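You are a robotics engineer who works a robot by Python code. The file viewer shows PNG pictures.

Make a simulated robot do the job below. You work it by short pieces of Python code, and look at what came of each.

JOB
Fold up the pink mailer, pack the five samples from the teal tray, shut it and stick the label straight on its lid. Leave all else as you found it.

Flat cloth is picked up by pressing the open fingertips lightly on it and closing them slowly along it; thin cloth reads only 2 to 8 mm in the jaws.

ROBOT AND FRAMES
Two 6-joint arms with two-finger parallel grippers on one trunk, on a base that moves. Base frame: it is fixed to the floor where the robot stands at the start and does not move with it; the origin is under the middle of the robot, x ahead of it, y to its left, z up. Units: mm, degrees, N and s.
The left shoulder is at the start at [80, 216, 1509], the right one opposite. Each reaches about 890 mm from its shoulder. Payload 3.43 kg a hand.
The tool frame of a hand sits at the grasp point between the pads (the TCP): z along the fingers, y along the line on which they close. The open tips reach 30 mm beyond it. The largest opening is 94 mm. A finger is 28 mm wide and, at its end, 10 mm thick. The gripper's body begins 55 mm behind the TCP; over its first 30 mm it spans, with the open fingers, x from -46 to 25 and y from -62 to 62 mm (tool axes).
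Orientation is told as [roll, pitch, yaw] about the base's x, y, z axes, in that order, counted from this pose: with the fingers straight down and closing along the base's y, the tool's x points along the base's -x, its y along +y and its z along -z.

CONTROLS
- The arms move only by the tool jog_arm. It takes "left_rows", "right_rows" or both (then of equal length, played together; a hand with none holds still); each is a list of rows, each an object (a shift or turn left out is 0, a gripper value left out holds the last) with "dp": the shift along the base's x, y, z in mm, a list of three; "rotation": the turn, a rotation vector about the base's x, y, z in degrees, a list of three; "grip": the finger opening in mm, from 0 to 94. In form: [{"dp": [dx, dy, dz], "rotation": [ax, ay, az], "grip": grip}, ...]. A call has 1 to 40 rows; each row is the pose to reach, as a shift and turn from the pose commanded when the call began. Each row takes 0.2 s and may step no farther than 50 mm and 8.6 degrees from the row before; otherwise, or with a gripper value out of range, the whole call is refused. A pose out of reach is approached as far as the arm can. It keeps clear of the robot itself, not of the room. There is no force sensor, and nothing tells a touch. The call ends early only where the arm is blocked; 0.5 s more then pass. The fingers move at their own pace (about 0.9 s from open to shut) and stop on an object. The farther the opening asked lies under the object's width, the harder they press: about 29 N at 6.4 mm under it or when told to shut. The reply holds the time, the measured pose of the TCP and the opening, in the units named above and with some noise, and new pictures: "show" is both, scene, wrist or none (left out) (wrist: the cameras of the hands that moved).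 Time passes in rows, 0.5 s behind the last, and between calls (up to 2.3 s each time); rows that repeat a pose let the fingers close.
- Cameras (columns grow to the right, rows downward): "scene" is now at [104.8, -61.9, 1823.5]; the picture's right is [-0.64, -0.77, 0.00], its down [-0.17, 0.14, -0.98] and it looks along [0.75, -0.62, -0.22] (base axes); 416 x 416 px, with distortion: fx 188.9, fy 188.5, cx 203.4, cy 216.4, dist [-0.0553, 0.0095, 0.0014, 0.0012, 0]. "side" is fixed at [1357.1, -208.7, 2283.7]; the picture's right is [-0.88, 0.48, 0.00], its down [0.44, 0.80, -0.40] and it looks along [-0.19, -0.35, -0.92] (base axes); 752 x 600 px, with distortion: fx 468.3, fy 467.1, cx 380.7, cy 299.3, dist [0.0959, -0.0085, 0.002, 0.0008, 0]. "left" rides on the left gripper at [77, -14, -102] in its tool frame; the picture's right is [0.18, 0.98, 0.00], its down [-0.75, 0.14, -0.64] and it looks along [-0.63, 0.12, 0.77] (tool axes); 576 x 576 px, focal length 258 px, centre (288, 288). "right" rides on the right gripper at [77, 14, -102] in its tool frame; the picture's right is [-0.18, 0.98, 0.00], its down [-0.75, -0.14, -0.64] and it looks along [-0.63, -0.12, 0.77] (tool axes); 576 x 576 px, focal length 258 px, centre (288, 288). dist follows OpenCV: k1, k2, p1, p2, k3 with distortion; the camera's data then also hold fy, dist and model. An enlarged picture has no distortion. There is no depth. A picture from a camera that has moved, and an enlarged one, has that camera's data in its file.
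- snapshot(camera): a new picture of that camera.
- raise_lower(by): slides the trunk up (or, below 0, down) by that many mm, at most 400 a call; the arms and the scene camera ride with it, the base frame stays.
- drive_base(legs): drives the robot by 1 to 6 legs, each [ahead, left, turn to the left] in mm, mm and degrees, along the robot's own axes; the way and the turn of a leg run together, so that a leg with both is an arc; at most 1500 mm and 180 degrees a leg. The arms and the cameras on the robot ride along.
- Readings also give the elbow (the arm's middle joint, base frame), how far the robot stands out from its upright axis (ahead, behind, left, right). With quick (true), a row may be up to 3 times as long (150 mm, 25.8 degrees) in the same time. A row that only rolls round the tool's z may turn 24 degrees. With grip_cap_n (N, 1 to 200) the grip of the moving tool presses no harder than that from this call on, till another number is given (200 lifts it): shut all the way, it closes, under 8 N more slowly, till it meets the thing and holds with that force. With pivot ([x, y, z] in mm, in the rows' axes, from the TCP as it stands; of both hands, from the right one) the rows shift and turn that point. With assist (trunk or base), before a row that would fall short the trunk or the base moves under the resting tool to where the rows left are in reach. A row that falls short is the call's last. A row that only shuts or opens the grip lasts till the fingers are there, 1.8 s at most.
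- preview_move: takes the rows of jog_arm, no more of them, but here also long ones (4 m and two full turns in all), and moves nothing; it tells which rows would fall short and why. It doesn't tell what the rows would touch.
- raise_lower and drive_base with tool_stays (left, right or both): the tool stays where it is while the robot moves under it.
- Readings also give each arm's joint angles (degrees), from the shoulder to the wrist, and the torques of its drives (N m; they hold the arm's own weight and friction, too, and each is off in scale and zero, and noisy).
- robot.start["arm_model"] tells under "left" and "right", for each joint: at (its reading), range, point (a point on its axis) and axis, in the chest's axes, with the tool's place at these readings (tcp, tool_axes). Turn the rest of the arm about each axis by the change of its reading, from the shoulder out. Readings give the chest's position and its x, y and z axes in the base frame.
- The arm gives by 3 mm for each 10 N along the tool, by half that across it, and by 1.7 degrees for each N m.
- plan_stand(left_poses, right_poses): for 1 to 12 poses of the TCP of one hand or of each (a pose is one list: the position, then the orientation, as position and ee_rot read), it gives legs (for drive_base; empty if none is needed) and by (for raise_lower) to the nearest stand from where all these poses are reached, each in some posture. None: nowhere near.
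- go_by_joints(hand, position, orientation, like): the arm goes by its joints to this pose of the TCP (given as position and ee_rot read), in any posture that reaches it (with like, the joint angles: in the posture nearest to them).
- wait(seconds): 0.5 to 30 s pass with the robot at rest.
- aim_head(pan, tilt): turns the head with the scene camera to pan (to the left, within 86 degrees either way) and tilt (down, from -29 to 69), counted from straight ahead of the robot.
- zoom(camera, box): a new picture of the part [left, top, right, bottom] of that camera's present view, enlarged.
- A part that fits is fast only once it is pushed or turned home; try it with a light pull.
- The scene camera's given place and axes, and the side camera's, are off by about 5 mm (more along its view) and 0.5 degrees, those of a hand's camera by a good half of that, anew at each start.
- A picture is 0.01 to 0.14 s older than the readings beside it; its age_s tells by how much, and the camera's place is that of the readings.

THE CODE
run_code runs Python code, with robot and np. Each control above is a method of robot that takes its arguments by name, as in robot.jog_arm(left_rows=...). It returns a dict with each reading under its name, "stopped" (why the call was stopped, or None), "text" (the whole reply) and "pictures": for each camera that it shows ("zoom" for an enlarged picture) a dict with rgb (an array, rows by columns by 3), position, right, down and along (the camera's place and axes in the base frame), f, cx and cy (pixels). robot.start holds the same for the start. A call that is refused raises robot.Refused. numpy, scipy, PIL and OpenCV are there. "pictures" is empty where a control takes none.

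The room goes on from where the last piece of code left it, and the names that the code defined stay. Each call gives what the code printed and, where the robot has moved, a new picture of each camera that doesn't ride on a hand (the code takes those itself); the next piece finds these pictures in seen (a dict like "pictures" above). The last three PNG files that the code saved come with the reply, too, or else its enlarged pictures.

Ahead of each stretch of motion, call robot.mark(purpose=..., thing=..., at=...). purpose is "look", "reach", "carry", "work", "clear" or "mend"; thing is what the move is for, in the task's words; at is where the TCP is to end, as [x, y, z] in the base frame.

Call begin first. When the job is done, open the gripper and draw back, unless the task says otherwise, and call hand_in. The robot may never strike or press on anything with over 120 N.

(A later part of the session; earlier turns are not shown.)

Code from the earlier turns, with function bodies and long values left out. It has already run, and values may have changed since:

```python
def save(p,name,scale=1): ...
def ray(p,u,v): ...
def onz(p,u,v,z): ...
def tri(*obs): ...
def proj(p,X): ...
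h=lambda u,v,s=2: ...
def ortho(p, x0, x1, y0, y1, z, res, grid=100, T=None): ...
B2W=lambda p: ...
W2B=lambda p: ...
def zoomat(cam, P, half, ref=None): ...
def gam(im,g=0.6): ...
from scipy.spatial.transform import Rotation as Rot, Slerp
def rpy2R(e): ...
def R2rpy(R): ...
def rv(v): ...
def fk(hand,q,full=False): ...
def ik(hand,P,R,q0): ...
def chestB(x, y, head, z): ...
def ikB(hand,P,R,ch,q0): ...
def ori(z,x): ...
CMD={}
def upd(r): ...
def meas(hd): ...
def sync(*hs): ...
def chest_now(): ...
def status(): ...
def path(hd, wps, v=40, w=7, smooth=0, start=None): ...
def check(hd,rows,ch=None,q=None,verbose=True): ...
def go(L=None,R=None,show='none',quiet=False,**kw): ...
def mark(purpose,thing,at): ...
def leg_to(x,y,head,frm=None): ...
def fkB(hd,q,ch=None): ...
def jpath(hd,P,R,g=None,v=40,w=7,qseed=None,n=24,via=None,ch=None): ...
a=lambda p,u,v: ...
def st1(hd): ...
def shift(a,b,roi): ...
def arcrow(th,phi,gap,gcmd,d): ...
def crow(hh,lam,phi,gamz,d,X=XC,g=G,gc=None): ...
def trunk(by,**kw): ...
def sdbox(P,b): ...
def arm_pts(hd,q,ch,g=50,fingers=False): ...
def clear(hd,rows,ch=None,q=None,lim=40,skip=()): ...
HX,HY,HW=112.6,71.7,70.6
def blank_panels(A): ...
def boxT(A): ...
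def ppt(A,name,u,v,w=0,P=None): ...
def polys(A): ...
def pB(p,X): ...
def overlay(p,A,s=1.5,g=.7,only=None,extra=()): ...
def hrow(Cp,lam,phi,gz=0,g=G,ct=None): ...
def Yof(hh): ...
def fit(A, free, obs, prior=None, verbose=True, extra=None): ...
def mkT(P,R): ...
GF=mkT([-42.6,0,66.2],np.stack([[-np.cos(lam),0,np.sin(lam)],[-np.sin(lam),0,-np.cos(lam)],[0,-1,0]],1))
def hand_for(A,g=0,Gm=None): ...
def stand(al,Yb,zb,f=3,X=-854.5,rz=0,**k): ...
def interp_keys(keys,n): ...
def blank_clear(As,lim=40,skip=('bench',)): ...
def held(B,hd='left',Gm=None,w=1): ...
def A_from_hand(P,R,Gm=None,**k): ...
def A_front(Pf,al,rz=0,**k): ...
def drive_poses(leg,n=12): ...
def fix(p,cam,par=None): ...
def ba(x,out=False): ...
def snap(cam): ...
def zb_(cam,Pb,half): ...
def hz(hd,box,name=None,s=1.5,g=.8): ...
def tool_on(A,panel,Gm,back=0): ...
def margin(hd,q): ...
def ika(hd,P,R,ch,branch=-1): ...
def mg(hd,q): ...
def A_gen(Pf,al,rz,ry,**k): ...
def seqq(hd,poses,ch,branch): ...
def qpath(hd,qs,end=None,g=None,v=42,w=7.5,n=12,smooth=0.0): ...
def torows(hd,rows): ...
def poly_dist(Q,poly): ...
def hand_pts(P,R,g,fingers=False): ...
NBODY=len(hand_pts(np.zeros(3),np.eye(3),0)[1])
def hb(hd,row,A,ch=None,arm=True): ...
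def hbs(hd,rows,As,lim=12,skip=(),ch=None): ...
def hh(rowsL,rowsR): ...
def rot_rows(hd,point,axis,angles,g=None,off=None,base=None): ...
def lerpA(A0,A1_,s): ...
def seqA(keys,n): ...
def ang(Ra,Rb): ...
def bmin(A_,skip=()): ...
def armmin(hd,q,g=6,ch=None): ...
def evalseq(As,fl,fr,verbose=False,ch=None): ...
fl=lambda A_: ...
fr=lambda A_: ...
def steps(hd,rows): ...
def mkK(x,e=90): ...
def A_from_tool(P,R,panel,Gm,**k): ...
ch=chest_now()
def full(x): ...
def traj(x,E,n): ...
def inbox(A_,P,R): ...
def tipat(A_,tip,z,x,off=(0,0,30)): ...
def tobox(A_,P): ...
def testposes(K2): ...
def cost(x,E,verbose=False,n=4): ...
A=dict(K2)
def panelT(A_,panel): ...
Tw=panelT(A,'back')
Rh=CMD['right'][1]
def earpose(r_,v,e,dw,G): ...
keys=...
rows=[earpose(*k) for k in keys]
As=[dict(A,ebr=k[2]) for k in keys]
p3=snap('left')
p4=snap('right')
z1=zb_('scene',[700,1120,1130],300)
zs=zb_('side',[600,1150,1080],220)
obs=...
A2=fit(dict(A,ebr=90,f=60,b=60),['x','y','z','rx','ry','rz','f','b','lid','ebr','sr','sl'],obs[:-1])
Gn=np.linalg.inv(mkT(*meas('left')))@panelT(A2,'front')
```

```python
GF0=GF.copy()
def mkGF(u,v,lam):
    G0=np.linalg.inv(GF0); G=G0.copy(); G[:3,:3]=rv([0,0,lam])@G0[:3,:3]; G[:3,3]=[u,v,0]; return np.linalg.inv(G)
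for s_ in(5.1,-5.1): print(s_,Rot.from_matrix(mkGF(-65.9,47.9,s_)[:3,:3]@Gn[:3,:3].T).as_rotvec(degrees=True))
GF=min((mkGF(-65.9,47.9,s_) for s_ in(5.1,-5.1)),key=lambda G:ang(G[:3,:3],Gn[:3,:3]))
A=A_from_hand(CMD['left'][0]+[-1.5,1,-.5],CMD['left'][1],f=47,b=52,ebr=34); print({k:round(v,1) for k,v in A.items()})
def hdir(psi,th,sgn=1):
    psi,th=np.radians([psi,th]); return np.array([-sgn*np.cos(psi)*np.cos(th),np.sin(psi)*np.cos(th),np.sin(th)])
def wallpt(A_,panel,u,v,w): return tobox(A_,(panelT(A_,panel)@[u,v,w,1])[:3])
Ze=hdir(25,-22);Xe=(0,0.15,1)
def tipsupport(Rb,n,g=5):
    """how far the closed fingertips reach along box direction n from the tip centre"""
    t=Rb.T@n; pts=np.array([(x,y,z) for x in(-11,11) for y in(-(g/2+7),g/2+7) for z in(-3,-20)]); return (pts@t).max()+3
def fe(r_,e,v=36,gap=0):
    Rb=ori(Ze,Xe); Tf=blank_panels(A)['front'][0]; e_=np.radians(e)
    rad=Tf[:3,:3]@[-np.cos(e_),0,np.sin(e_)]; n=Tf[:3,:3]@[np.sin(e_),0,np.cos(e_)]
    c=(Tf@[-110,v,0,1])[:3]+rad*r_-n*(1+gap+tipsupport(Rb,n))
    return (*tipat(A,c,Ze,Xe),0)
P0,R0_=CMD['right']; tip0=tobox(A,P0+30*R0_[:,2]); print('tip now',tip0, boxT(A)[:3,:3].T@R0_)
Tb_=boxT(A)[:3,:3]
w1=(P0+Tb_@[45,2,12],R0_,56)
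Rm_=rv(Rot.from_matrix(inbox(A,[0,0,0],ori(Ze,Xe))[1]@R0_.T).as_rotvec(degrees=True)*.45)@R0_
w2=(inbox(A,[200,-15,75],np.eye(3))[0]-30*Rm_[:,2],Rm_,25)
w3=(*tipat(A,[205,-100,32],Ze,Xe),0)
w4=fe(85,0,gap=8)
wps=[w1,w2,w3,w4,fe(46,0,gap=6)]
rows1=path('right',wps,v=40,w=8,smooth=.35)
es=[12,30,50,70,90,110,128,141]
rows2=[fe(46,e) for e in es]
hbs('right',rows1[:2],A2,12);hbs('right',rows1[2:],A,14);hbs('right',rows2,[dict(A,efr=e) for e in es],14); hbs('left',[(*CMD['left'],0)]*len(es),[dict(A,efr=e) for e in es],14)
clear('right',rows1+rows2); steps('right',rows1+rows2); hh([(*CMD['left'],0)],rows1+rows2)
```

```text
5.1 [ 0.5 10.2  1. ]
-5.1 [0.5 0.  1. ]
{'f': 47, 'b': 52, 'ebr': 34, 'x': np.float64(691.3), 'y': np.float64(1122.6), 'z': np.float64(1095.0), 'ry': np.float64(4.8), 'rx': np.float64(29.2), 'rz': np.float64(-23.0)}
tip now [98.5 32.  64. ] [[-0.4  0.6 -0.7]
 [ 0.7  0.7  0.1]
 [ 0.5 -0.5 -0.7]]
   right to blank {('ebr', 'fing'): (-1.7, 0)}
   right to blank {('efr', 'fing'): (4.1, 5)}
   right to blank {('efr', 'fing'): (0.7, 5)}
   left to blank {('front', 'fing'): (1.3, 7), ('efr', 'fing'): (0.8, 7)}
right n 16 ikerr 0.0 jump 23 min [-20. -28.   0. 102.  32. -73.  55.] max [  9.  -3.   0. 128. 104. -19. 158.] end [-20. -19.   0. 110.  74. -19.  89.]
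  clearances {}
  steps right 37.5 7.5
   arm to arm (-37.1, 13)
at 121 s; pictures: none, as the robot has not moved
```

```python
def hhd(rowsL,rowsR,ch=None):
    n=max(len(rowsL),len(rowsR));m=(1e9,0);ch=chest_now() if ch is None else ch
    for i in range(n):
        S=[]
        for hd,rows in(('left',rowsL),('right',rowsR)):
            r_=rows[min(i,len(rows)-1)];q=ika(hd,r_[0],r_[1],ch)
            if q is None: return (-999,i,'noik',hd)
            Aa,ra,nm=arm_pts(hd,q,ch,max(r_[2],5.5),True); nm=nm[:18]+['body']*(NBODY-3)+['wrist','cam','cam']+['fing']*(len(ra)-18-NBODY);S.append((Aa,ra,nm))
        D=(np.linalg.norm(S[0][0][:,None]-S[1][0][None],axis=2)-S[0][1][:,None]-S[1][1][None]); a_,b_=np.unravel_index(D.argmin(),D.shape)
        m=min(m,(round(float(D.min()),1),i,S[0][2][a_],S[1][2][b_]))
    return m
Lrow=[(*CMD['left'],0)]
print('left cam in box',tobox(A,CMD['left'][0]+CMD['left'][1]@[85,0,-112]))
for psi in(-10,0,10):
  for th in(-20,-30):
   for xe in ((0,0.3,1),(0,1,1)):
    Ze=hdir(psi,th);Xe=xe
    rows2=[fe(46,0,gap=6)]+[fe(46,e) for e in es]
    Q,m=seqq('right',rows2,ch,-1)
    print(psi,th,xe,hhd(Lrow,rows2),round(m),Q[0].round(),Q[-1].round()); hbs('right',rows2,[dict(A,efr=e) for e in [0]+es],12)
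```

```text
left cam in box [ 181.5 -160.6   96.1]
-10 -20 (0, 0.3, 1) (9.5, 8, 'fing', 'fing') 35 [  8. -11.   0. 100.  72. -76.  80.] [ -4.  -5.   0. 106.  66. -70.  97.]
   right to blank {('efr', 'fing'): (-2.6, 1), ('ir', 'body'): (-1.1, 0)}
-10 -20 (0, 1, 1) (8.7, 8, 'fing', 'fing') 35 [  8. -11.   0. 100.  72. -76. 111.] [ -4.  -5.   0. 106.  66. -70. 127.]
   right to blank {('efr', 'fing'): (-2.2, 1), ('ir', 'body'): (-3.9, 1)}
-10 -30 (0, 0.3, 1) (9.1, 8, 'fing', 'fing') 38 [  4. -14.   0. 108.  60. -71.  91.] [ -8.  -6.   0. 113.  51. -69. 110.]
   right to blank {('efr', 'fing'): (-2.7, 1)}
-10 -30 (0, 1, 1) (8.1, 0, 'cam', 'body') 30 [  4. -14.   0. 109.  60. -71. 124.] [ -8.  -6.   0. 113.  51. -69. 142.]
   right to blank {('efr', 'fing'): (-4.2, 1), ('ir', 'body'): (4.3, 0)}
0 -20 (0, 0.3, 1) (0.8, 8, 'cam', 'body') 46 [  7. -15.   0. 101.  78. -66.  78.] [ -6. -10.   0. 108.  68. -58.  97.]
   right to blank {('efr', 'fing'): (-2.4, 1), ('ir', 'body'): (1.3, 0)}
0 -20 (0, 1, 1) (9.0, 8, 'fing', 'fing') 46 [  7. -15.   0. 101.  77. -66. 108.] [ -6. -10.   0. 108.  68. -58. 126.]
   right to blank {('efr', 'fing'): (-2.0, 1), ('ir', 'body'): (2.0, 1)}
0 -30 (0, 0.3, 1) (3.0, 8, 'cam', 'body') 48 [  2. -18.   0. 109.  64. -59.  92.] [-10. -11.   0. 115.  51. -56. 113.]
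   right to blank {('efr', 'fing'): (-2.5, 1)}
0 -30 (0, 1, 1) (-0.6, 0, 'cam', 'body') 29 [  2. -18.   0. 109.  64. -59. 122.] [-10. -11.   0. 115.  51. -56. 143.]
   right to blank {('efr', 'fing'): (-2.7, 1)}
10 -20 (0, 0.3, 1) (-18.5, 8, 'cam', 'body') 44 [  4. -20.   0. 101.  86. -54.  74.] [ -9. -14.   0. 109.  72. -44.  95.]
   right to blank {('efr', 'fing'): (-0.6, 1)}
10 -20 (0, 1, 1) (-1.6, 8, 'cam', 'body') 44 [  4. -20.   0. 101.  85. -54. 102.] [ -9. -14.   0. 109.  72. -44. 123.]
   right to blank {('efr', 'fing'): (-0.6, 1)}
10 -30 (0, 0.3, 1) (-8.6, 8, 'cam', 'body') 42 [ -2. -22.   0. 109.  69. -46.  91.] [-14. -15.   0. 115.  49. -42. 118.]
   right to blank {('efr', 'fing'): (-2.3, 1)}
10 -30 (0, 1, 1) (-9.8, 0, 'cam', 'body') 26 [ -1. -22.   0. 109.  68. -46. 120.] [-14. -15.   0. 115.  49. -42. 146.]
   right to blank {('efr', 'fing'): (-2.1, 1)}
at 121 s; pictures: none, as the robot has not moved
```

```python
def hhd2(rowsL,rowsR):
    # like hhd, but finger-to-finger listed apart
    ch=chest_now();best={}
    for i in range(max(len(rowsL),len(rowsR))):
        S=[]
        for hd,rows in(('left',rowsL),('right',rowsR)):
            r_=rows[min(i,len(rows)-1)];q=ika(hd,r_[0],r_[1],ch)
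            if q is None: q=ika(hd,r_[0],r_[1],ch,1)
            Aa,ra,nm=arm_pts(hd,q,ch,max(r_[2],5.5),True); nm=nm[:18]+['body']*(NBODY-3)+['wrist','cam','cam']+['fing']*(len(ra)-18-NBODY);S.append((Aa,ra,np.array(nm)))
        D=(np.linalg.norm(S[0][0][:,None]-S[1][0][None],axis=2)-S[0][1][:,None]-S[1][1][None])
        for a_ in set(S[0][2]):
            for b_ in set(S[1][2]):
                d=D[np.ix_(S[0][2]==a_,S[1][2]==b_)].min()
                if d<30 and d<best.get((str(a_),str(b_)),(99,))[0]: best[(str(a_),str(b_))]=(round(float(d)),i)
    print('   L-R',best)
for psi,th,xe in((-12,-24,(0,.7,1)),(-18,-24,(0,.7,1)),(-12,-24,(0,.4,1)),(-20,-28,(0,.5,1))):
    Ze=hdir(psi,th);Xe=xe
    rows2=[fe(85,0,gap=14),fe(48,0,gap=14)]+[fe(48,e) for e in es]
    Q,m=seqq('right',rows2,ch,-1)
    print(psi,th,xe,round(m),Q[0].round(),Q[-1].round()); hhd2(Lrow,rows2); hbs('right',rows2,[dict(A,efr=e) for e in [0,0]+es],12)
```

```text
-12 -24 (0, 0.7, 1) 33 [ 14. -13.   0. 103.  67. -82. 100.] [ -5.  -4.   0. 109.  60. -71. 122.]
   L-R {('cam', 'body'): (18, 1), ('fing', 'fing'): (9, 9)}
   right to blank {('efr', 'fing'): (-2.3, 2), ('ir', 'body'): (-6.1, 1)}
-18 -24 (0, 0.7, 1) 28 [ 14. -10.   0. 102.  64. -87. 100.] [ -5.  -1.   0. 107.  59. -78. 121.]
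   L-R {('cam', 'body'): (22, 1), ('fing', 'fing'): (9, 9)}
   right to blank {('ir', 'body'): (-8.6, 1), ('efr', 'fing'): (-2.5, 2)}
-12 -24 (0, 0.4, 1) 33 [ 14. -13.   0. 103.  67. -82.  85.] [ -5.  -4.   0. 109.  60. -71. 107.]
   L-R {('cam', 'body'): (19, 9), ('fing', 'fing'): (9, 9)}
   right to blank {('efr', 'fing'): (-2.6, 2), ('ir', 'body'): (-4.5, 1)}
-20 -28 (0, 0.5, 1) 27 [ 12. -10.   0. 105.  60. -87.  94.] [ -6.  -0.   0. 109.  53. -80. 116.]
   L-R {('cam', 'body'): (20, 1), ('fing', 'fing'): (9, 9)}
   right to blank {('ir', 'body'): (-2.5, 1), ('efr', 'fing'): (-2.7, 2)}
at 121 s; pictures: none, as the robot has not moved
```

```python
Ze=hdir(-14,-28);Xe=(0,.5,1)
Re=inbox(A,[0,0,0],ori(Ze,Xe))[1]
Rm_=rv(Rot.from_matrix(Re@R0_.T).as_rotvec(degrees=True)*.6)@R0_
w1=(P0+Tb_@[45,4,14],R0_,60)
w2=(inbox(A,[195,-15,72],np.eye(3))[0]-30*Rm_[:,2],Rm_,25)
wps=[w1,w2,fe(88,0,39,gap=-15),fe(86,0,39,gap=13),fe(48,0,39,gap=12)]
rows1=path('right',wps,v=38,w=8,smooth=.25)
es=[8,25,45,65,85,105,123,138]
rows2=[fe(48,e,39) for e in es]
print([np.round(tobox(A,r_[0]+30*r_[1][:,2])).tolist() for r_ in rows1+rows2])
hbs('right',rows1[:1],A2,12);hbs('right',rows1[1:],A,14);hbs('right',rows2,[dict(A,efr=e) for e in es],14); hbs('left',Lrow*len(es),[dict(A,efr=e) for e in es],14)
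clear('right',rows1+rows2); steps('right',rows1+rows2); hhd2(Lrow,rows1+rows2)
for i,r_ in enumerate(rows1): print(i,round(hb('right',r_,A)[('efr','fing')],1),round(r_[2]),end=' | ')
```

```text
[[132.0, 35.0, 74.0], [155.0, 25.0, 77.0], [173.0, 7.0, 75.0], [191.0, -12.0, 72.0], [196.0, -40.0, 58.0], [197.0, -71.0, 41.0], [198.0, -102.0, 23.0], [191.0, -125.0, 4.0], [158.0, -126.0, 3.0], [161.0, -111.0, 17.0], [161.0, -96.0, 31.0], [155.0, -82.0, 44.0], [142.0, -70.0, 55.0], [122.0, -64.0, 61.0], [103.0, -63.0, 61.0], [86.0, -68.0, 57.0], [79.0, -71.0, 54.0]]
   right to blank {('ebr', 'fing'): (-4.6, 0)}
   right to blank {('ir', 'body'): (1.6, 7), ('efr', 'fing'): (4.9, 7)}
   right to blank {('efr', 'fing'): (-2.7, 0)}
   left to blank {('front', 'fing'): (1.3, 7), ('efr', 'fing'): (1.6, 7)}
right n 17 ikerr 0.0 jump 12 min [ -6. -14.   0. 106.  32. -85.  95.] max [ 14.  -2.   0. 127.  62. -74. 159.] end [ -6.  -4.   0. 112.  54. -74. 118.]
  clearances {}
  steps right 35.1 7.4
   L-R {('cam', 'body'): (15, 8), ('fing', 'fing'): (10, 16)}
0 111.6 56 | 1 105.1 52 | 2 90.8 40 | 3 78.3 27 | 4 53.0 18 | 5 28.3 10 | 6 14.5 1 | 7 22.0 0 | 8 4.9 0 |
at 121 s; pictures: none, as the robot has not moved
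```

```python
wps=[w1,w2,fe(88,0,40,gap=-15),fe(86,0,40,gap=10),fe(48,0,40,gap=10)]
rows1=path('right',wps,v=38,w=8,smooth=.25)
rows2=[fe(48,e,39) for e in es]
mark('reach','pink mailer: front-right ear',rows1[-1][0])
r=go(R=rows1)
z1=zb_('scene',[740,1090,1130],240); save(overlay(z1,A,2.2),'a.png',1)
p3=snap('left'); save(overlay(p3,A,1.5),'b.png',1)
p4=snap('right'); save(overlay(p4,A,1.5),'c.png',1)
```

```text
t 123.2 chest [ 747.5  525.3 1507.3] head 0.04
left P [ 715.2 1000.1 1069.8] err [ 0.5  2.4 -0.4] rerr [-0.1  0.1  0.1] z [0.03, 0.96, -0.27] x [0.98, -0.07, -0.16] gap 7.1 q [-42.0, -14.0, 0.0, 107.0, -64.0, -44.0, 149.0] tq [0.66, 3.68, -0.16, 8.32, -0.64, 0.55, 0.18]
right P [ 821.   955.5 1040.5] err [0.9 2.  0.3] rerr [ 0.   0.1 -0.1] z [-0.82, 0.36, -0.45] x [-0.43, 0.13, 0.89] gap 0.0 q [5.0, -12.0, 0.0, 107.0, 61.0, -76.0, 100.0] tq [0.98, 5.65, 0.57, 10.72, 1.03, 0.28, 0.09]
at 123 s; pictures: scene, side, a.png, b.png, c.png
```

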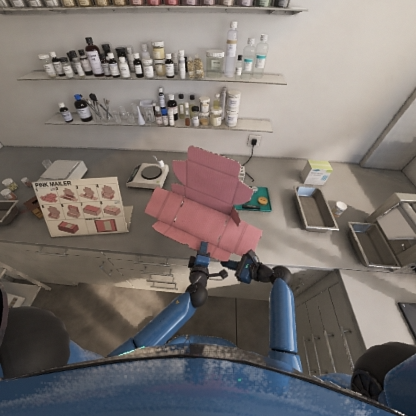

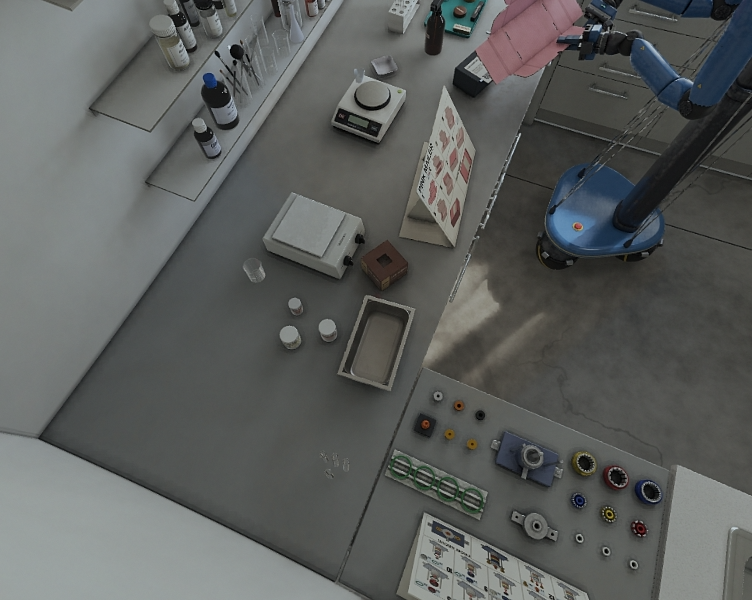

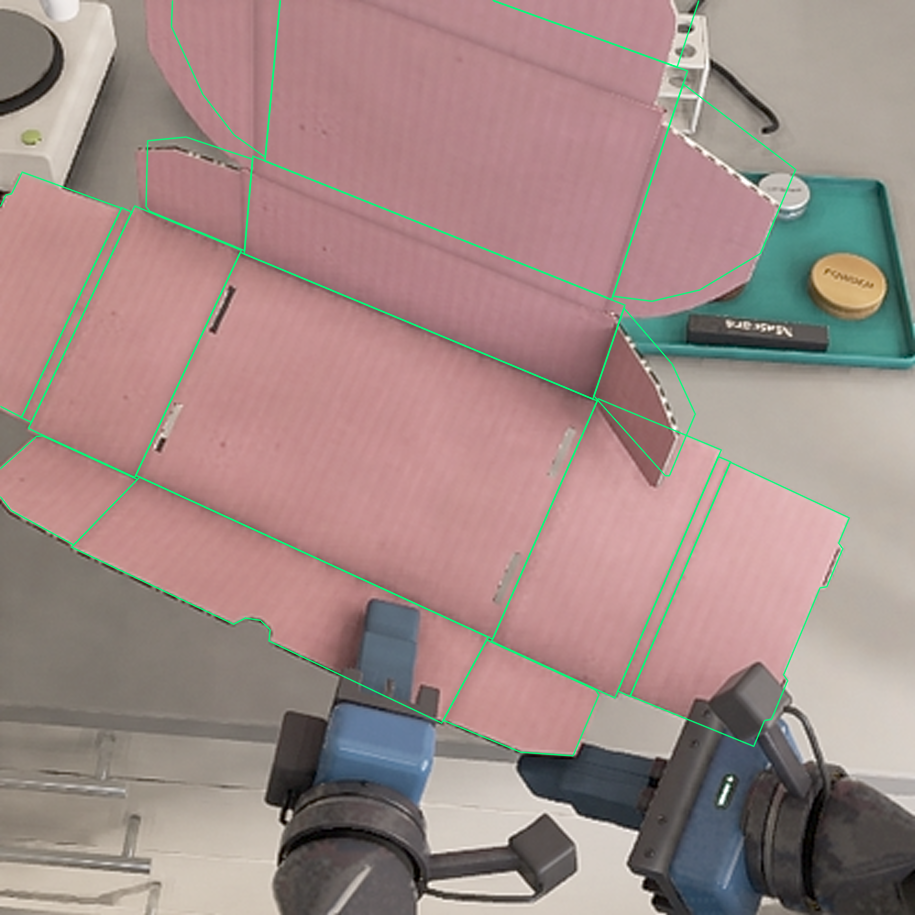

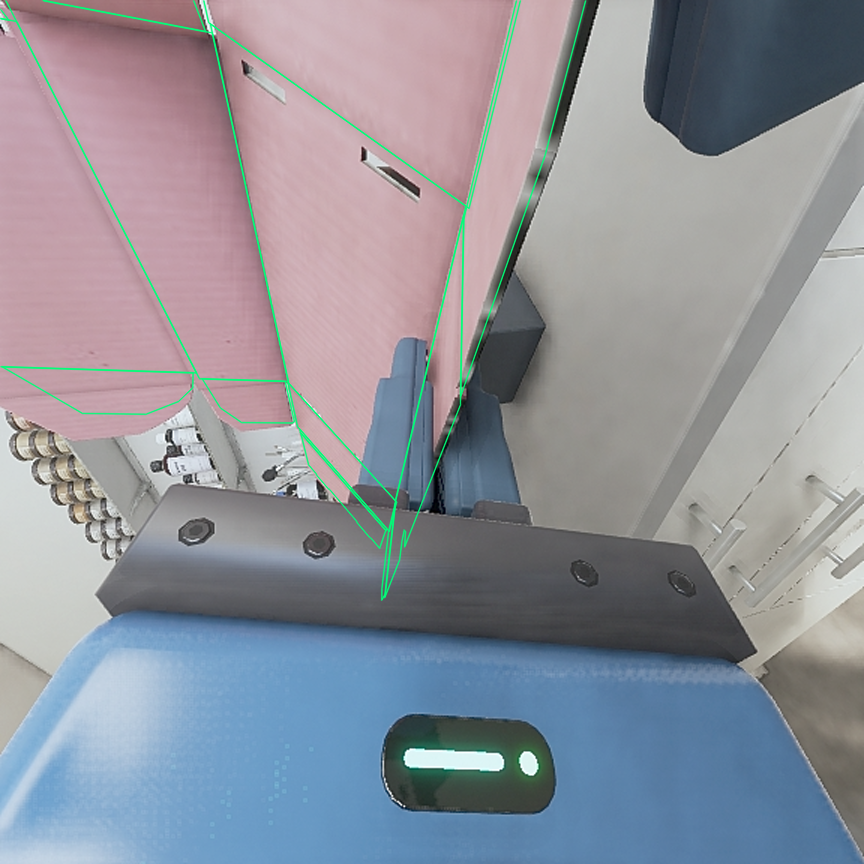

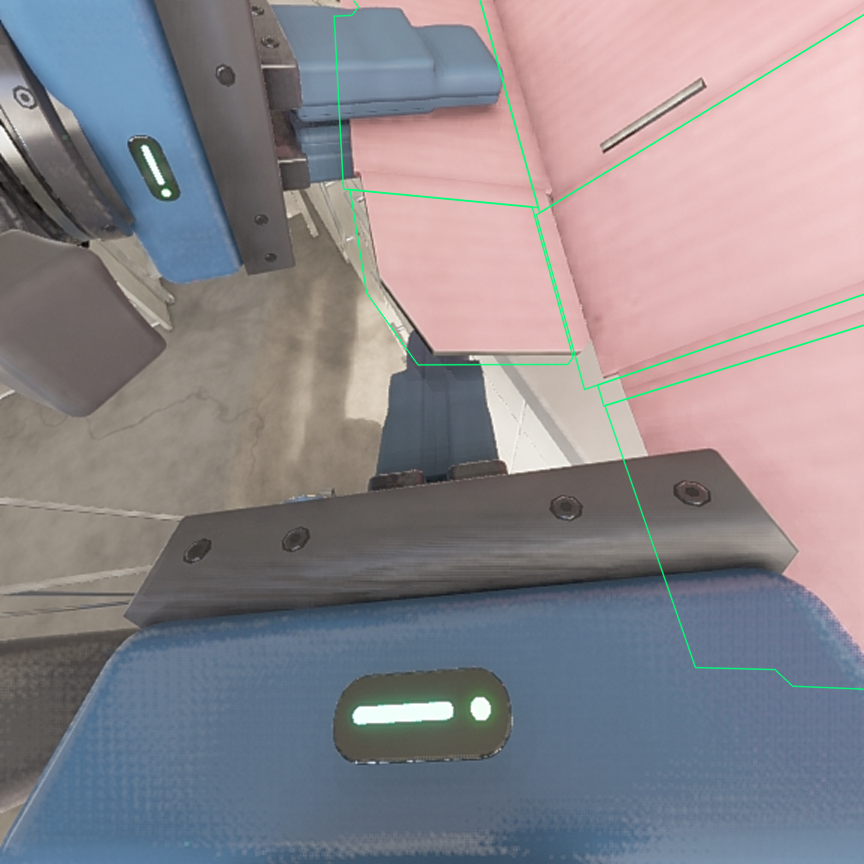

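```python
A.update(b=57.5,ebr=42)
mark('work','pink mailer: fold the front-right ear in',rows2[-1][0])
r=go(R=rows2)
A3=dict(A,efr=138)
z1=zb_('scene',[740,1090,1130],240); save(overlay(z1,A3,2.2),'a.png',1)
p3=snap('left'); save(overlay(p3,A3,1.5),'b.png',1)
p4=snap('right'); save(overlay(p4,A3,1.5),'c.png',1)
```

```text
t 125.1 chest [ 747.3  525.4 1507.3] head 0.04
left P [ 714.7 1000.3 1069.4] err [-0.1  2.5 -0.8] rerr [-0.3  0.1  0.3] z [0.02, 0.96, -0.27] x [0.98, -0.07, -0.16] gap 7.1 q [-42.0, -14.0, 0.0, 107.0, -64.0, -44.0, 149.0] tq [-0.18, 4.61, 0.29, 8.04, -0.73, 0.88, 0.04]
right P [ 758.4 1002.2 1115.3] err [-0.6  1.   0.5] rerr [ 0.   0.1 -0.2] z [-0.82, 0.36, -0.45] x [-0.43, 0.13, 0.89] gap 0.0 q [-6.0, -4.0, 0.0, 112.0, 54.0, -74.0, 118.0] tq [0.52, 9.41, 0.7, 10.67, 1.03, 0.76, 0.0]
at 125 s; pictures: scene, side, a.png, b.png, c.png
```

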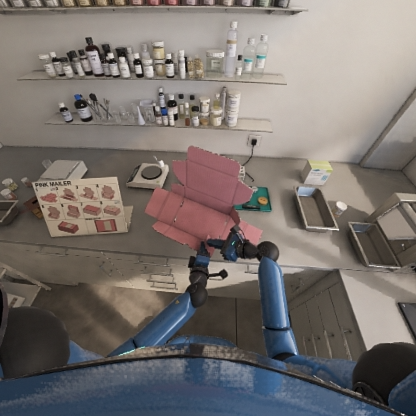

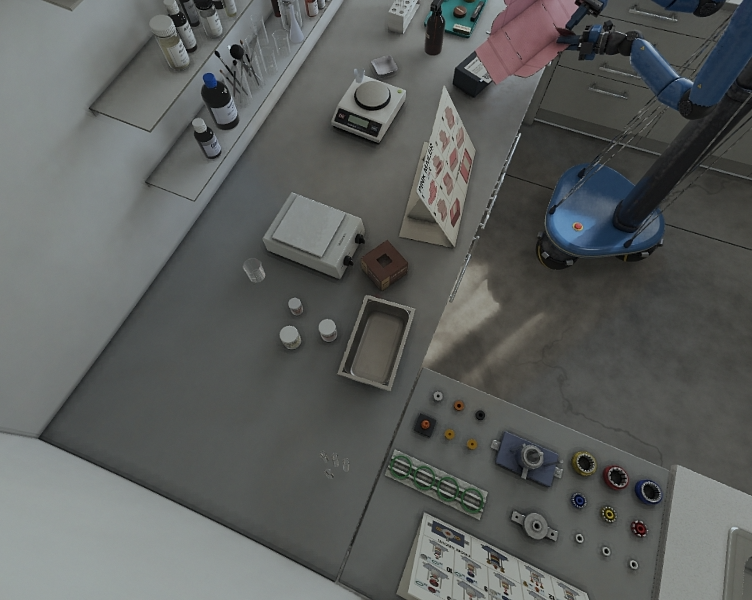

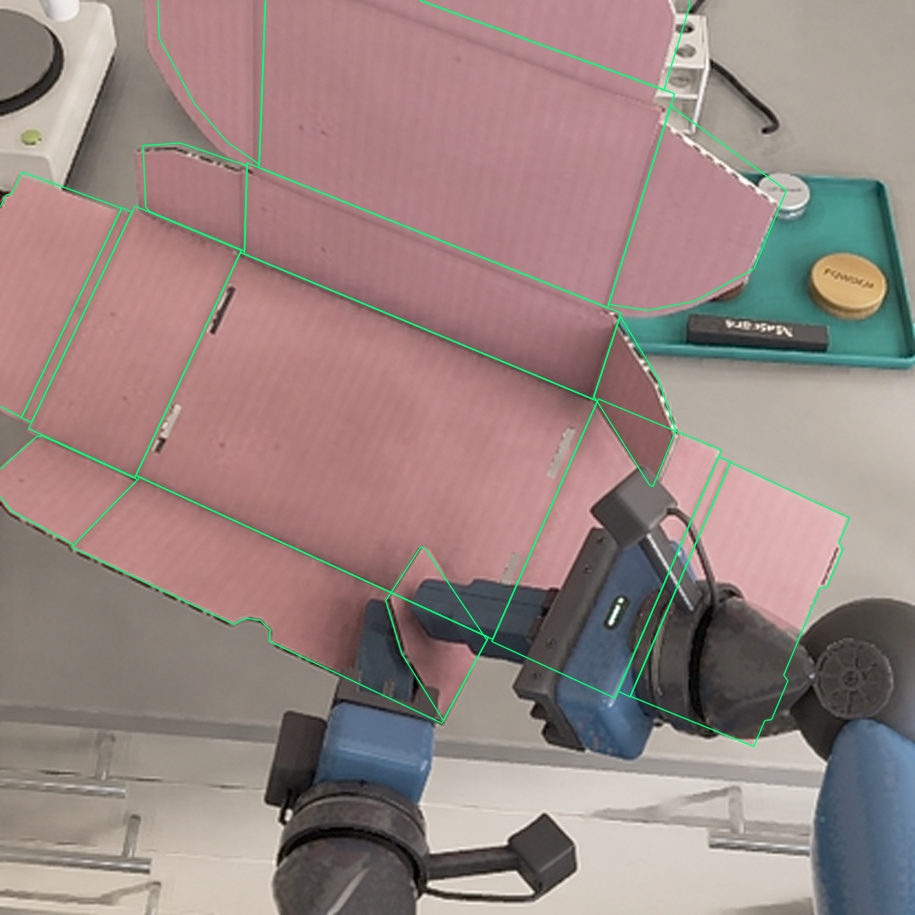

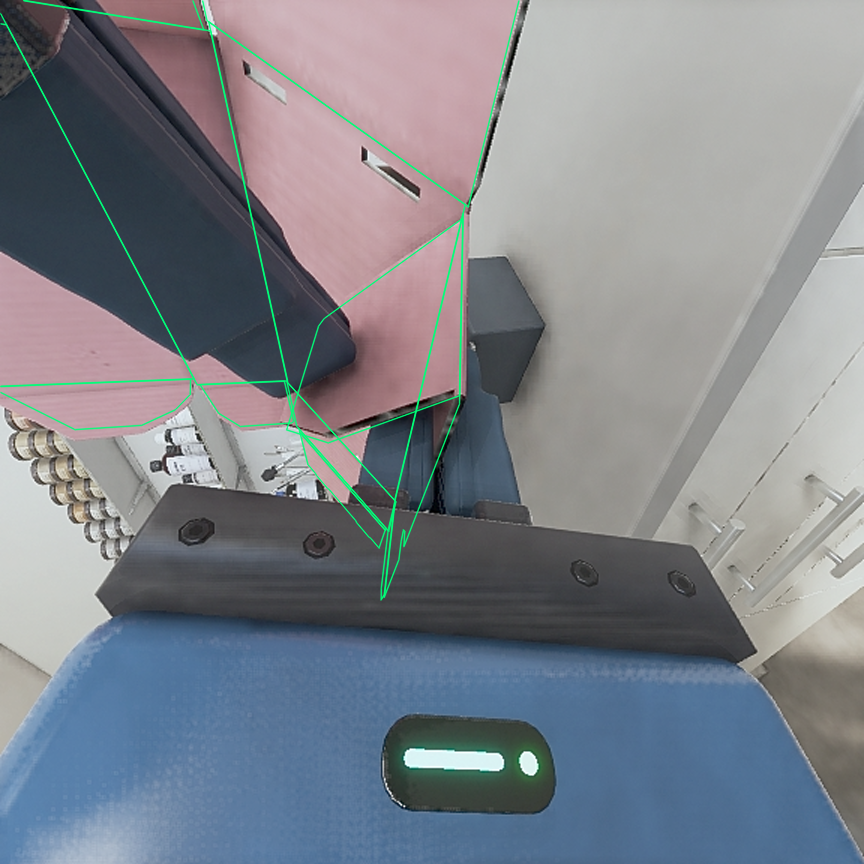

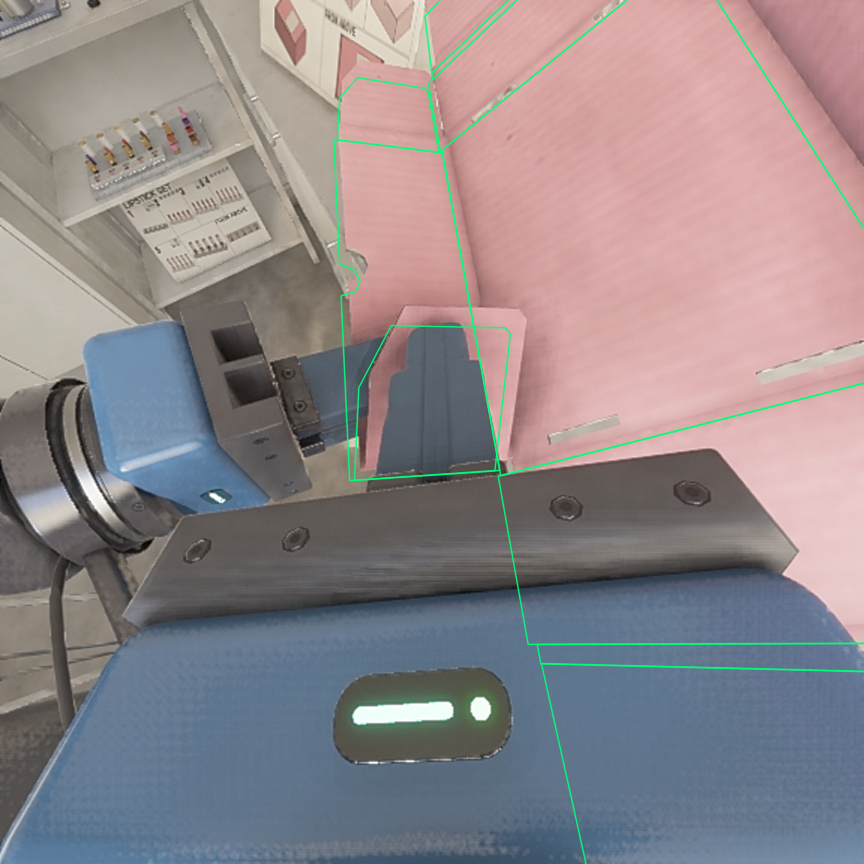

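```python
A.update(b=60.5,efr=68)
def sp(s,v=52,y=-45,th=10,gap=0,psi=0,sg=1,A_=None,g=0):
    A_=A if A_ is None else A_
    Z=hdir(psi,th,sg);X=(0,0,1);Rb=ori(Z,X); s_=np.radians(s)
    rad=np.array([sg*np.cos(s_),0,np.sin(s_)]);n=np.array([-sg*np.sin(s_),0,np.cos(s_)])
    c=np.array([sg*HX,y,0])+rad*v-n*(1+gap+tipsupport(Rb,n))
    return (*tipat(A_,c,Z,X),g)
wps=[(*tipat(A,[150,-66,58],hdir(-14,-24),(0,.4,1)),0),(*tipat(A,[203,-98,28],hdir(-8,-8),(0,.2,1)),0),(*tipat(A,[205,-103,-22],hdir(-4,8),(0,0,1)),0),(*tipat(A,[190,-70,-32],hdir(0,14),(0,0,1)),0),sp(0,th=14,gap=6)]
rows1=path('right',wps,v=38,w=8,smooth=.25)
ss=[12,28,46,64,82,100,117,132]
rows2=[sp(s,th=14-14*s/132) for s in ss]
def earfor(s,wall):
    d=np.radians(90-wall); return np.degrees(np.arctan2(np.sin(np.radians(s)),np.cos(np.radians(s))*np.sin(d)))
As2=[dict(A,sr=s,efr=max(68,min(140,earfor(s,47))),ebr=max(42,earfor(s,55))) for s in ss]
print([np.round(tobox(A,r_[0]+30*r_[1][:,2])).tolist() for r_ in rows1+rows2])
hbs('right',rows1[1:],A,16);hbs('right',rows2,As2,16); hbs('left',Lrow*len(ss),As2,16)
clear('right',rows1+rows2); steps('right',rows1+rows2); hhd2(Lrow,rows1+rows2)
```

```text
[[116.0, -68.0, 56.0], [150.0, -68.0, 56.0], [172.0, -79.0, 45.0], [193.0, -92.0, 34.0], [203.0, -99.0, 18.0], [204.0, -101.0, -2.0], [203.0, -100.0, -21.0], [189.0, -71.0, -30.0], [165.0, -45.0, -20.0], [166.0, -45.0, -2.0], [164.0, -45.0, 15.0], [154.0, -45.0, 32.0], [140.0, -45.0, 45.0], [121.0, -45.0, 51.0], [107.0, -45.0, 52.0], [95.0, -45.0, 49.0], [85.0, -45.0, 45.0]]
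   right to blank {('efr', 'fing'): (11.2, 0), ('ir', 'fing'): (8.1, 4), ('sr', 'fing'): (6.4, 7), ('pr', 'fing'): (8.3, 7)}
   right to blank {('sr', 'fing'): (0.1, 4), ('pr', 'fing'): (5.0, 0), ('ir', 'fing'): (6.0, 0), ('efr', 'fing'): (-3.4, 7)}
   left to blank {('front', 'fing'): (1.3, 7), ('efr', 'fing'): (7.1, 7), ('sr', 'fing'): (9.7, 7)}
right n 17 ikerr 0.0 jump 17 min [   1.   -9.    0.   41.   59. -101.   27.] max [ 20.  16.   0. 113. 104. -71. 109.] end [  1.  -1.   0.  87.  96. -71.  56.]
  clearances {}
  steps right 37.5 7.9
   L-R {('cam', 'body'): (27, 0), ('fing', 'fing'): (27, 16)}
at 125 s; pictures: none, as the robot has not moved
```

```python
mark('reach','pink mailer: right side wall',rows1[-1][0])
r=go(R=rows1,quiet=True)
mark('work','pink mailer: raise the right side wall',rows2[4][0])
r=go(R=rows2[:5])
A3=dict(A,sr=82,efr=84,ebr=85)
z1=zb_('scene',[740,1090,1130],240); save(overlay(z1,A3,2.2),'a.png',1)
p3=snap('left'); save(overlay(p3,A3,1.5),'b.png',1)
p4=snap('right'); save(overlay(p4,A3,1.5),'c.png',1)
```

```text
t 129.4 chest [ 747.   525.  1507.3] head 0.04
left P [ 713.3  998.3 1069.6] err [-1.4  0.6 -0.6] rerr [ 0.1 -0.4  0.1] z [0.03, 0.96, -0.27] x [0.99, -0.07, -0.15] gap 7.1 q [-42.0, -15.0, 0.0, 107.0, -64.0, -43.0, 150.0] tq [-0.5, 4.21, -0.17, 6.91, -0.59, 0.57, -0.31]
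right P [ 813.4 1011.6 1103.9] err [ 1.8  1.6 -0.4] rerr [ 0.  -0.2 -0.1] z [-0.94, 0.31, 0.15] x [-0.03, -0.51, 0.86] gap 0.0 q [7.0, -0.0, 0.0, 84.0, 100.0, -80.0, 52.0] tq [-0.04, 10.6, 0.6, 10.59, 1.64, -0.57, 0.0]
at 129 s; pictures: scene, side, a.png, b.png, c.png
```

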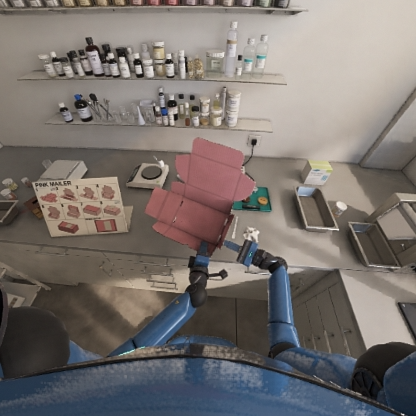

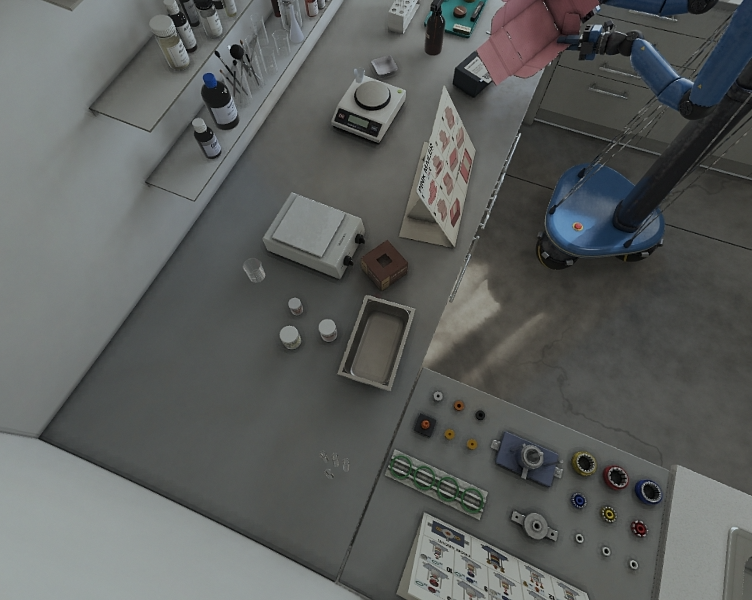

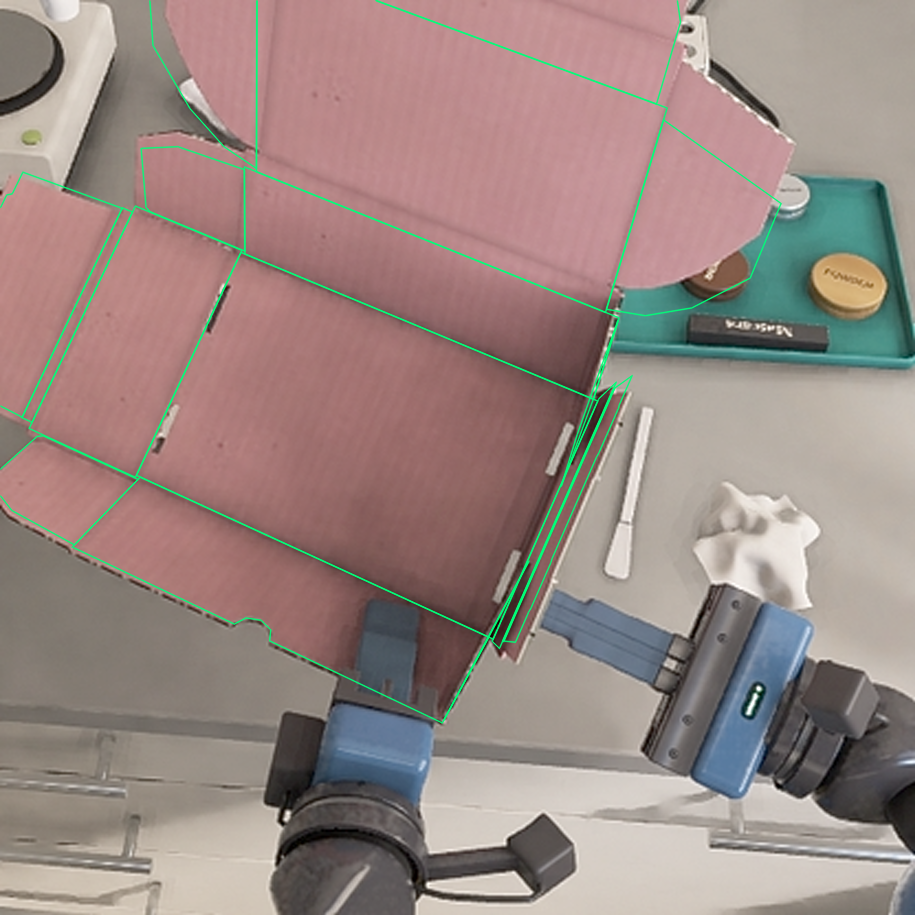

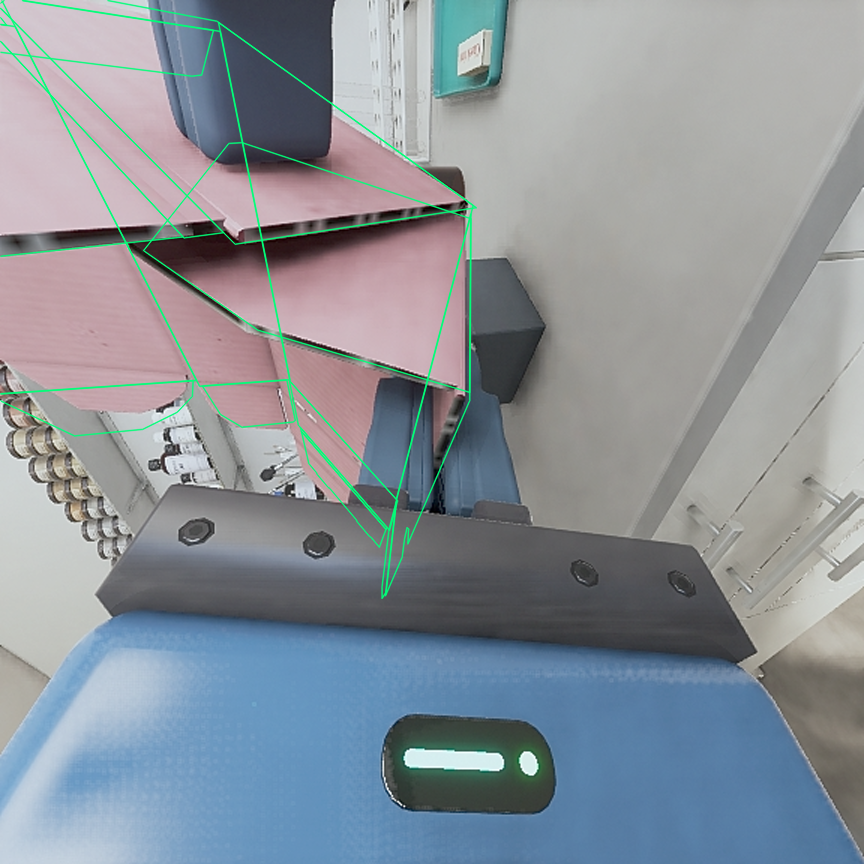

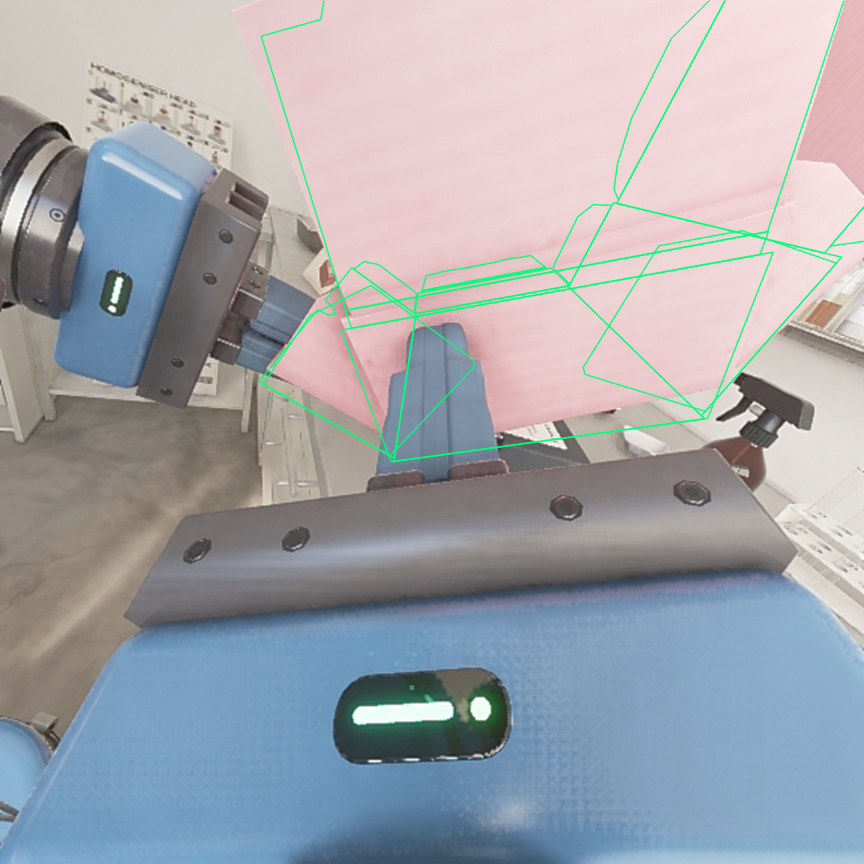

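```python
mark('work','pink mailer: over-fold the right side wall',rows2[-1][0])
r=go(R=rows2[5:])
A3=dict(A,sr=130,efr=140,ebr=140,b=45)
z1=zb_('scene',[740,1090,1130],240); save(overlay(z1,A3,2.2),'a.png',1)
p3=snap('left'); save(overlay(p3,A3,1.5),'b.png',1)
p4=snap('right'); save(overlay(p4,A3,1.5),'c.png',1)
```

```text
t 130.5 chest [ 748.5  524.  1508.5] head 0.04
left P [ 710.4  999.6 1068.3] err [-4.4  1.8 -1.9] rerr [-0.3 -0.   1.2] z [0.01, 0.96, -0.27] x [0.99, -0.06, -0.16] gap 7.1 q [-42.0, -14.0, 0.0, 107.0, -64.0, -45.0, 150.0] tq [-3.44, 5.98, 0.14, 9.42, -0.5, 2.92, -0.45]
right P [ 782.5 1026.5 1103. ] err [ 4.7  1.8 -0.6] rerr [ 0.2 -0.1 -0.3] z [-0.93, 0.36, 0.07] x [-0.12, -0.48, 0.87] gap 0.0 q [2.0, -0.0, 0.0, 87.0, 96.0, -71.0, 55.0] tq [-4.99, 10.33, 0.77, 9.48, 0.99, -0.9, 0.07]
at 131 s; pictures: scene, side, a.png, b.png, c.png
```

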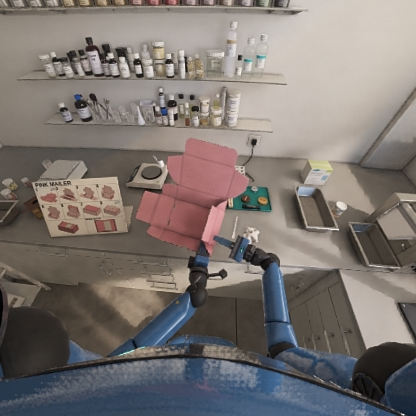

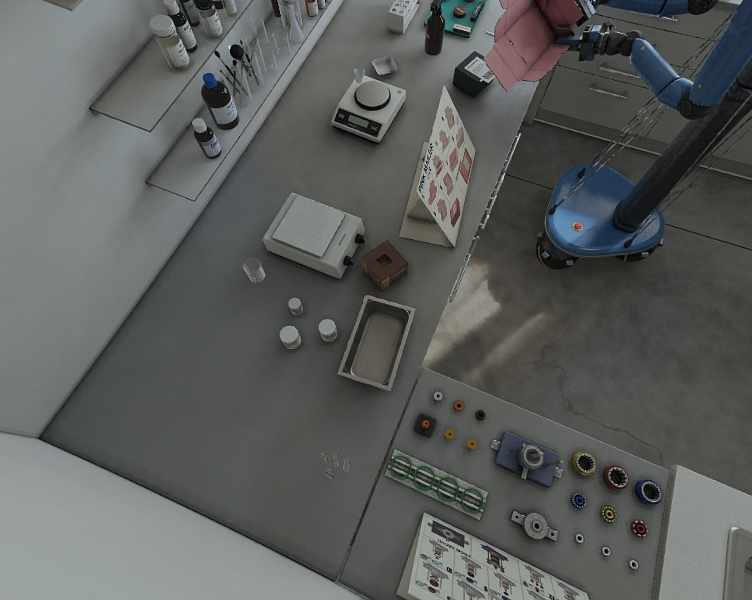

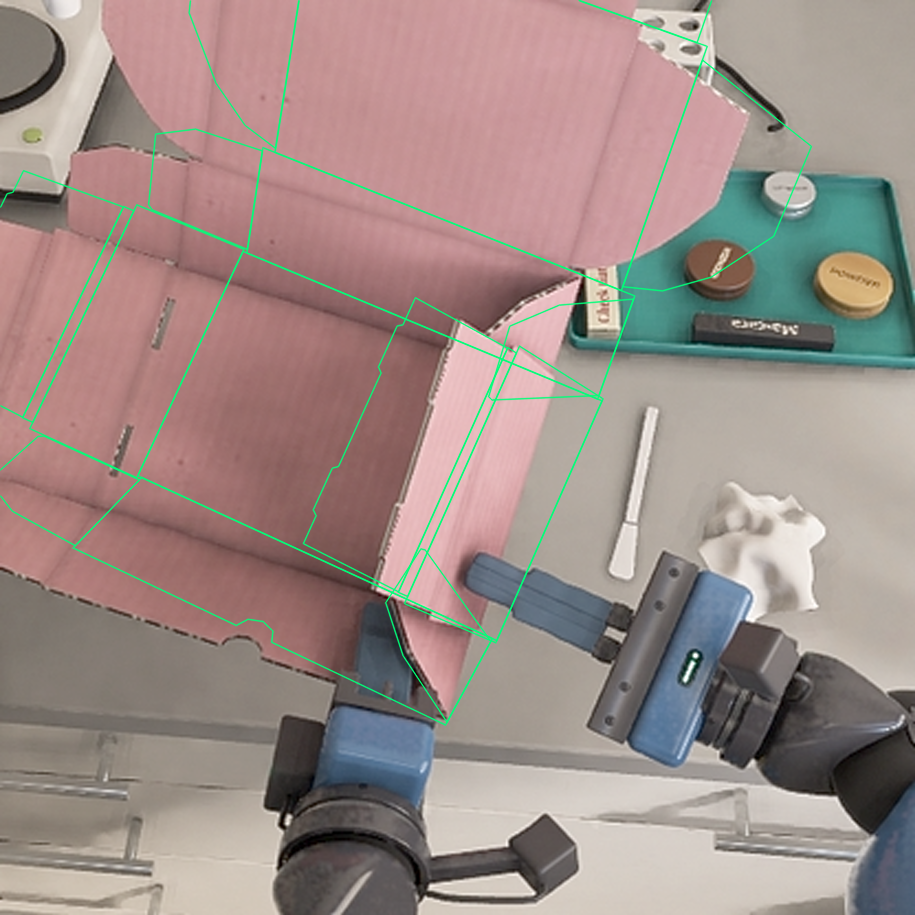

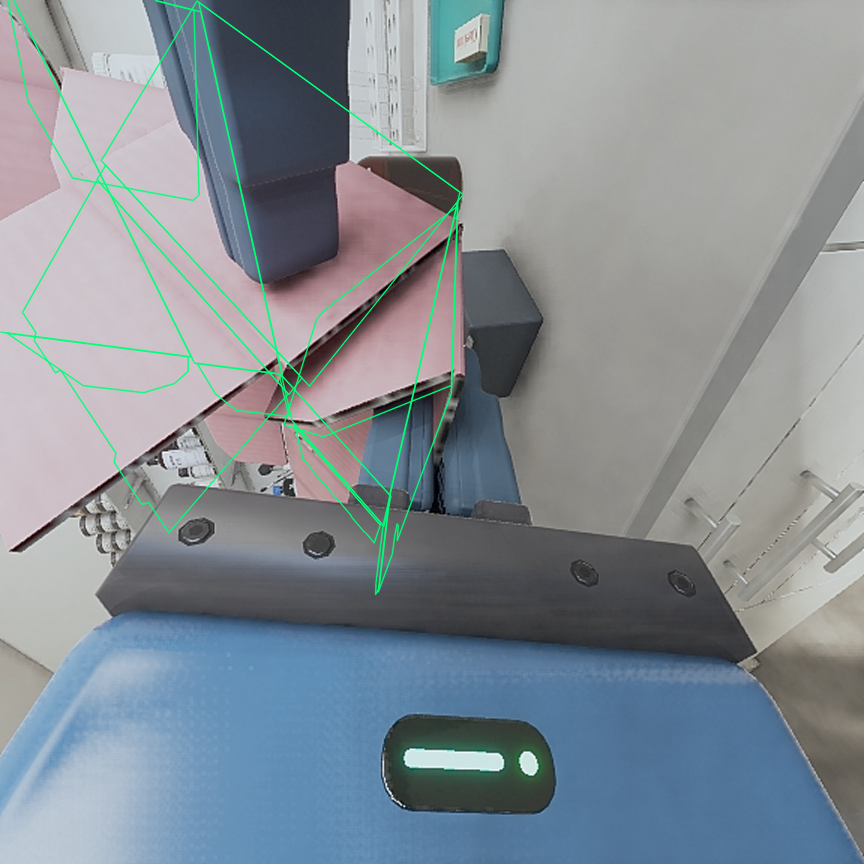

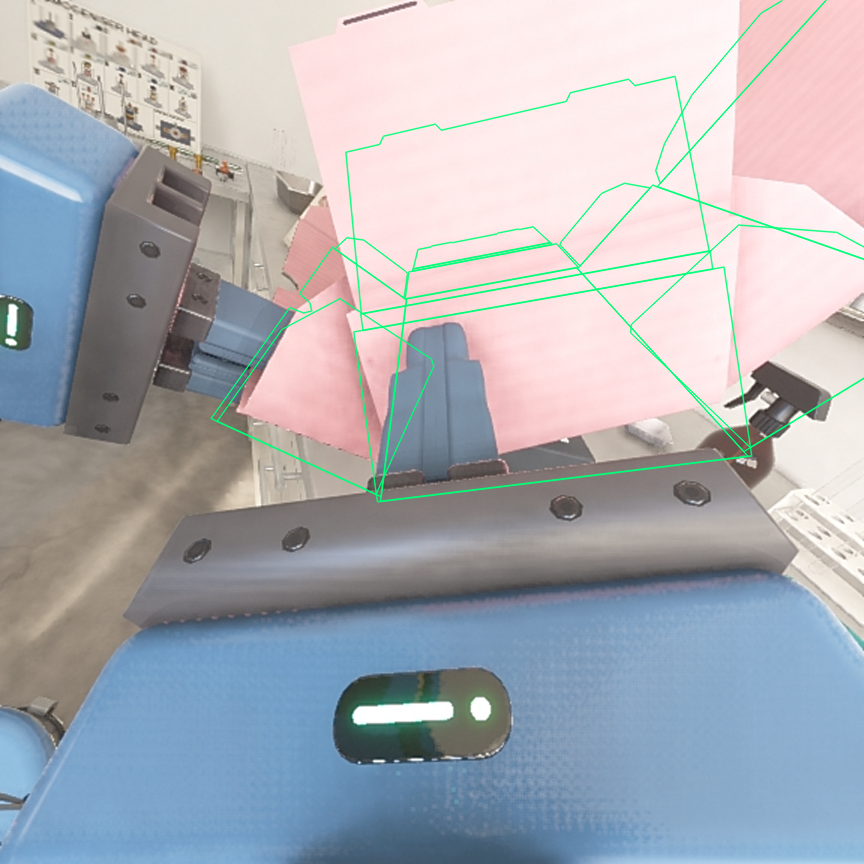

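```python
z1=zb_('scene',[690,1120,1130],300); save(z1,'a.png',2.4)
zs=zb_('side',[620,1120,1080],230); save(gam(zs,.7),'c.png',1.6)
```

```text
at 131 s; pictures: a.png, c.png
```

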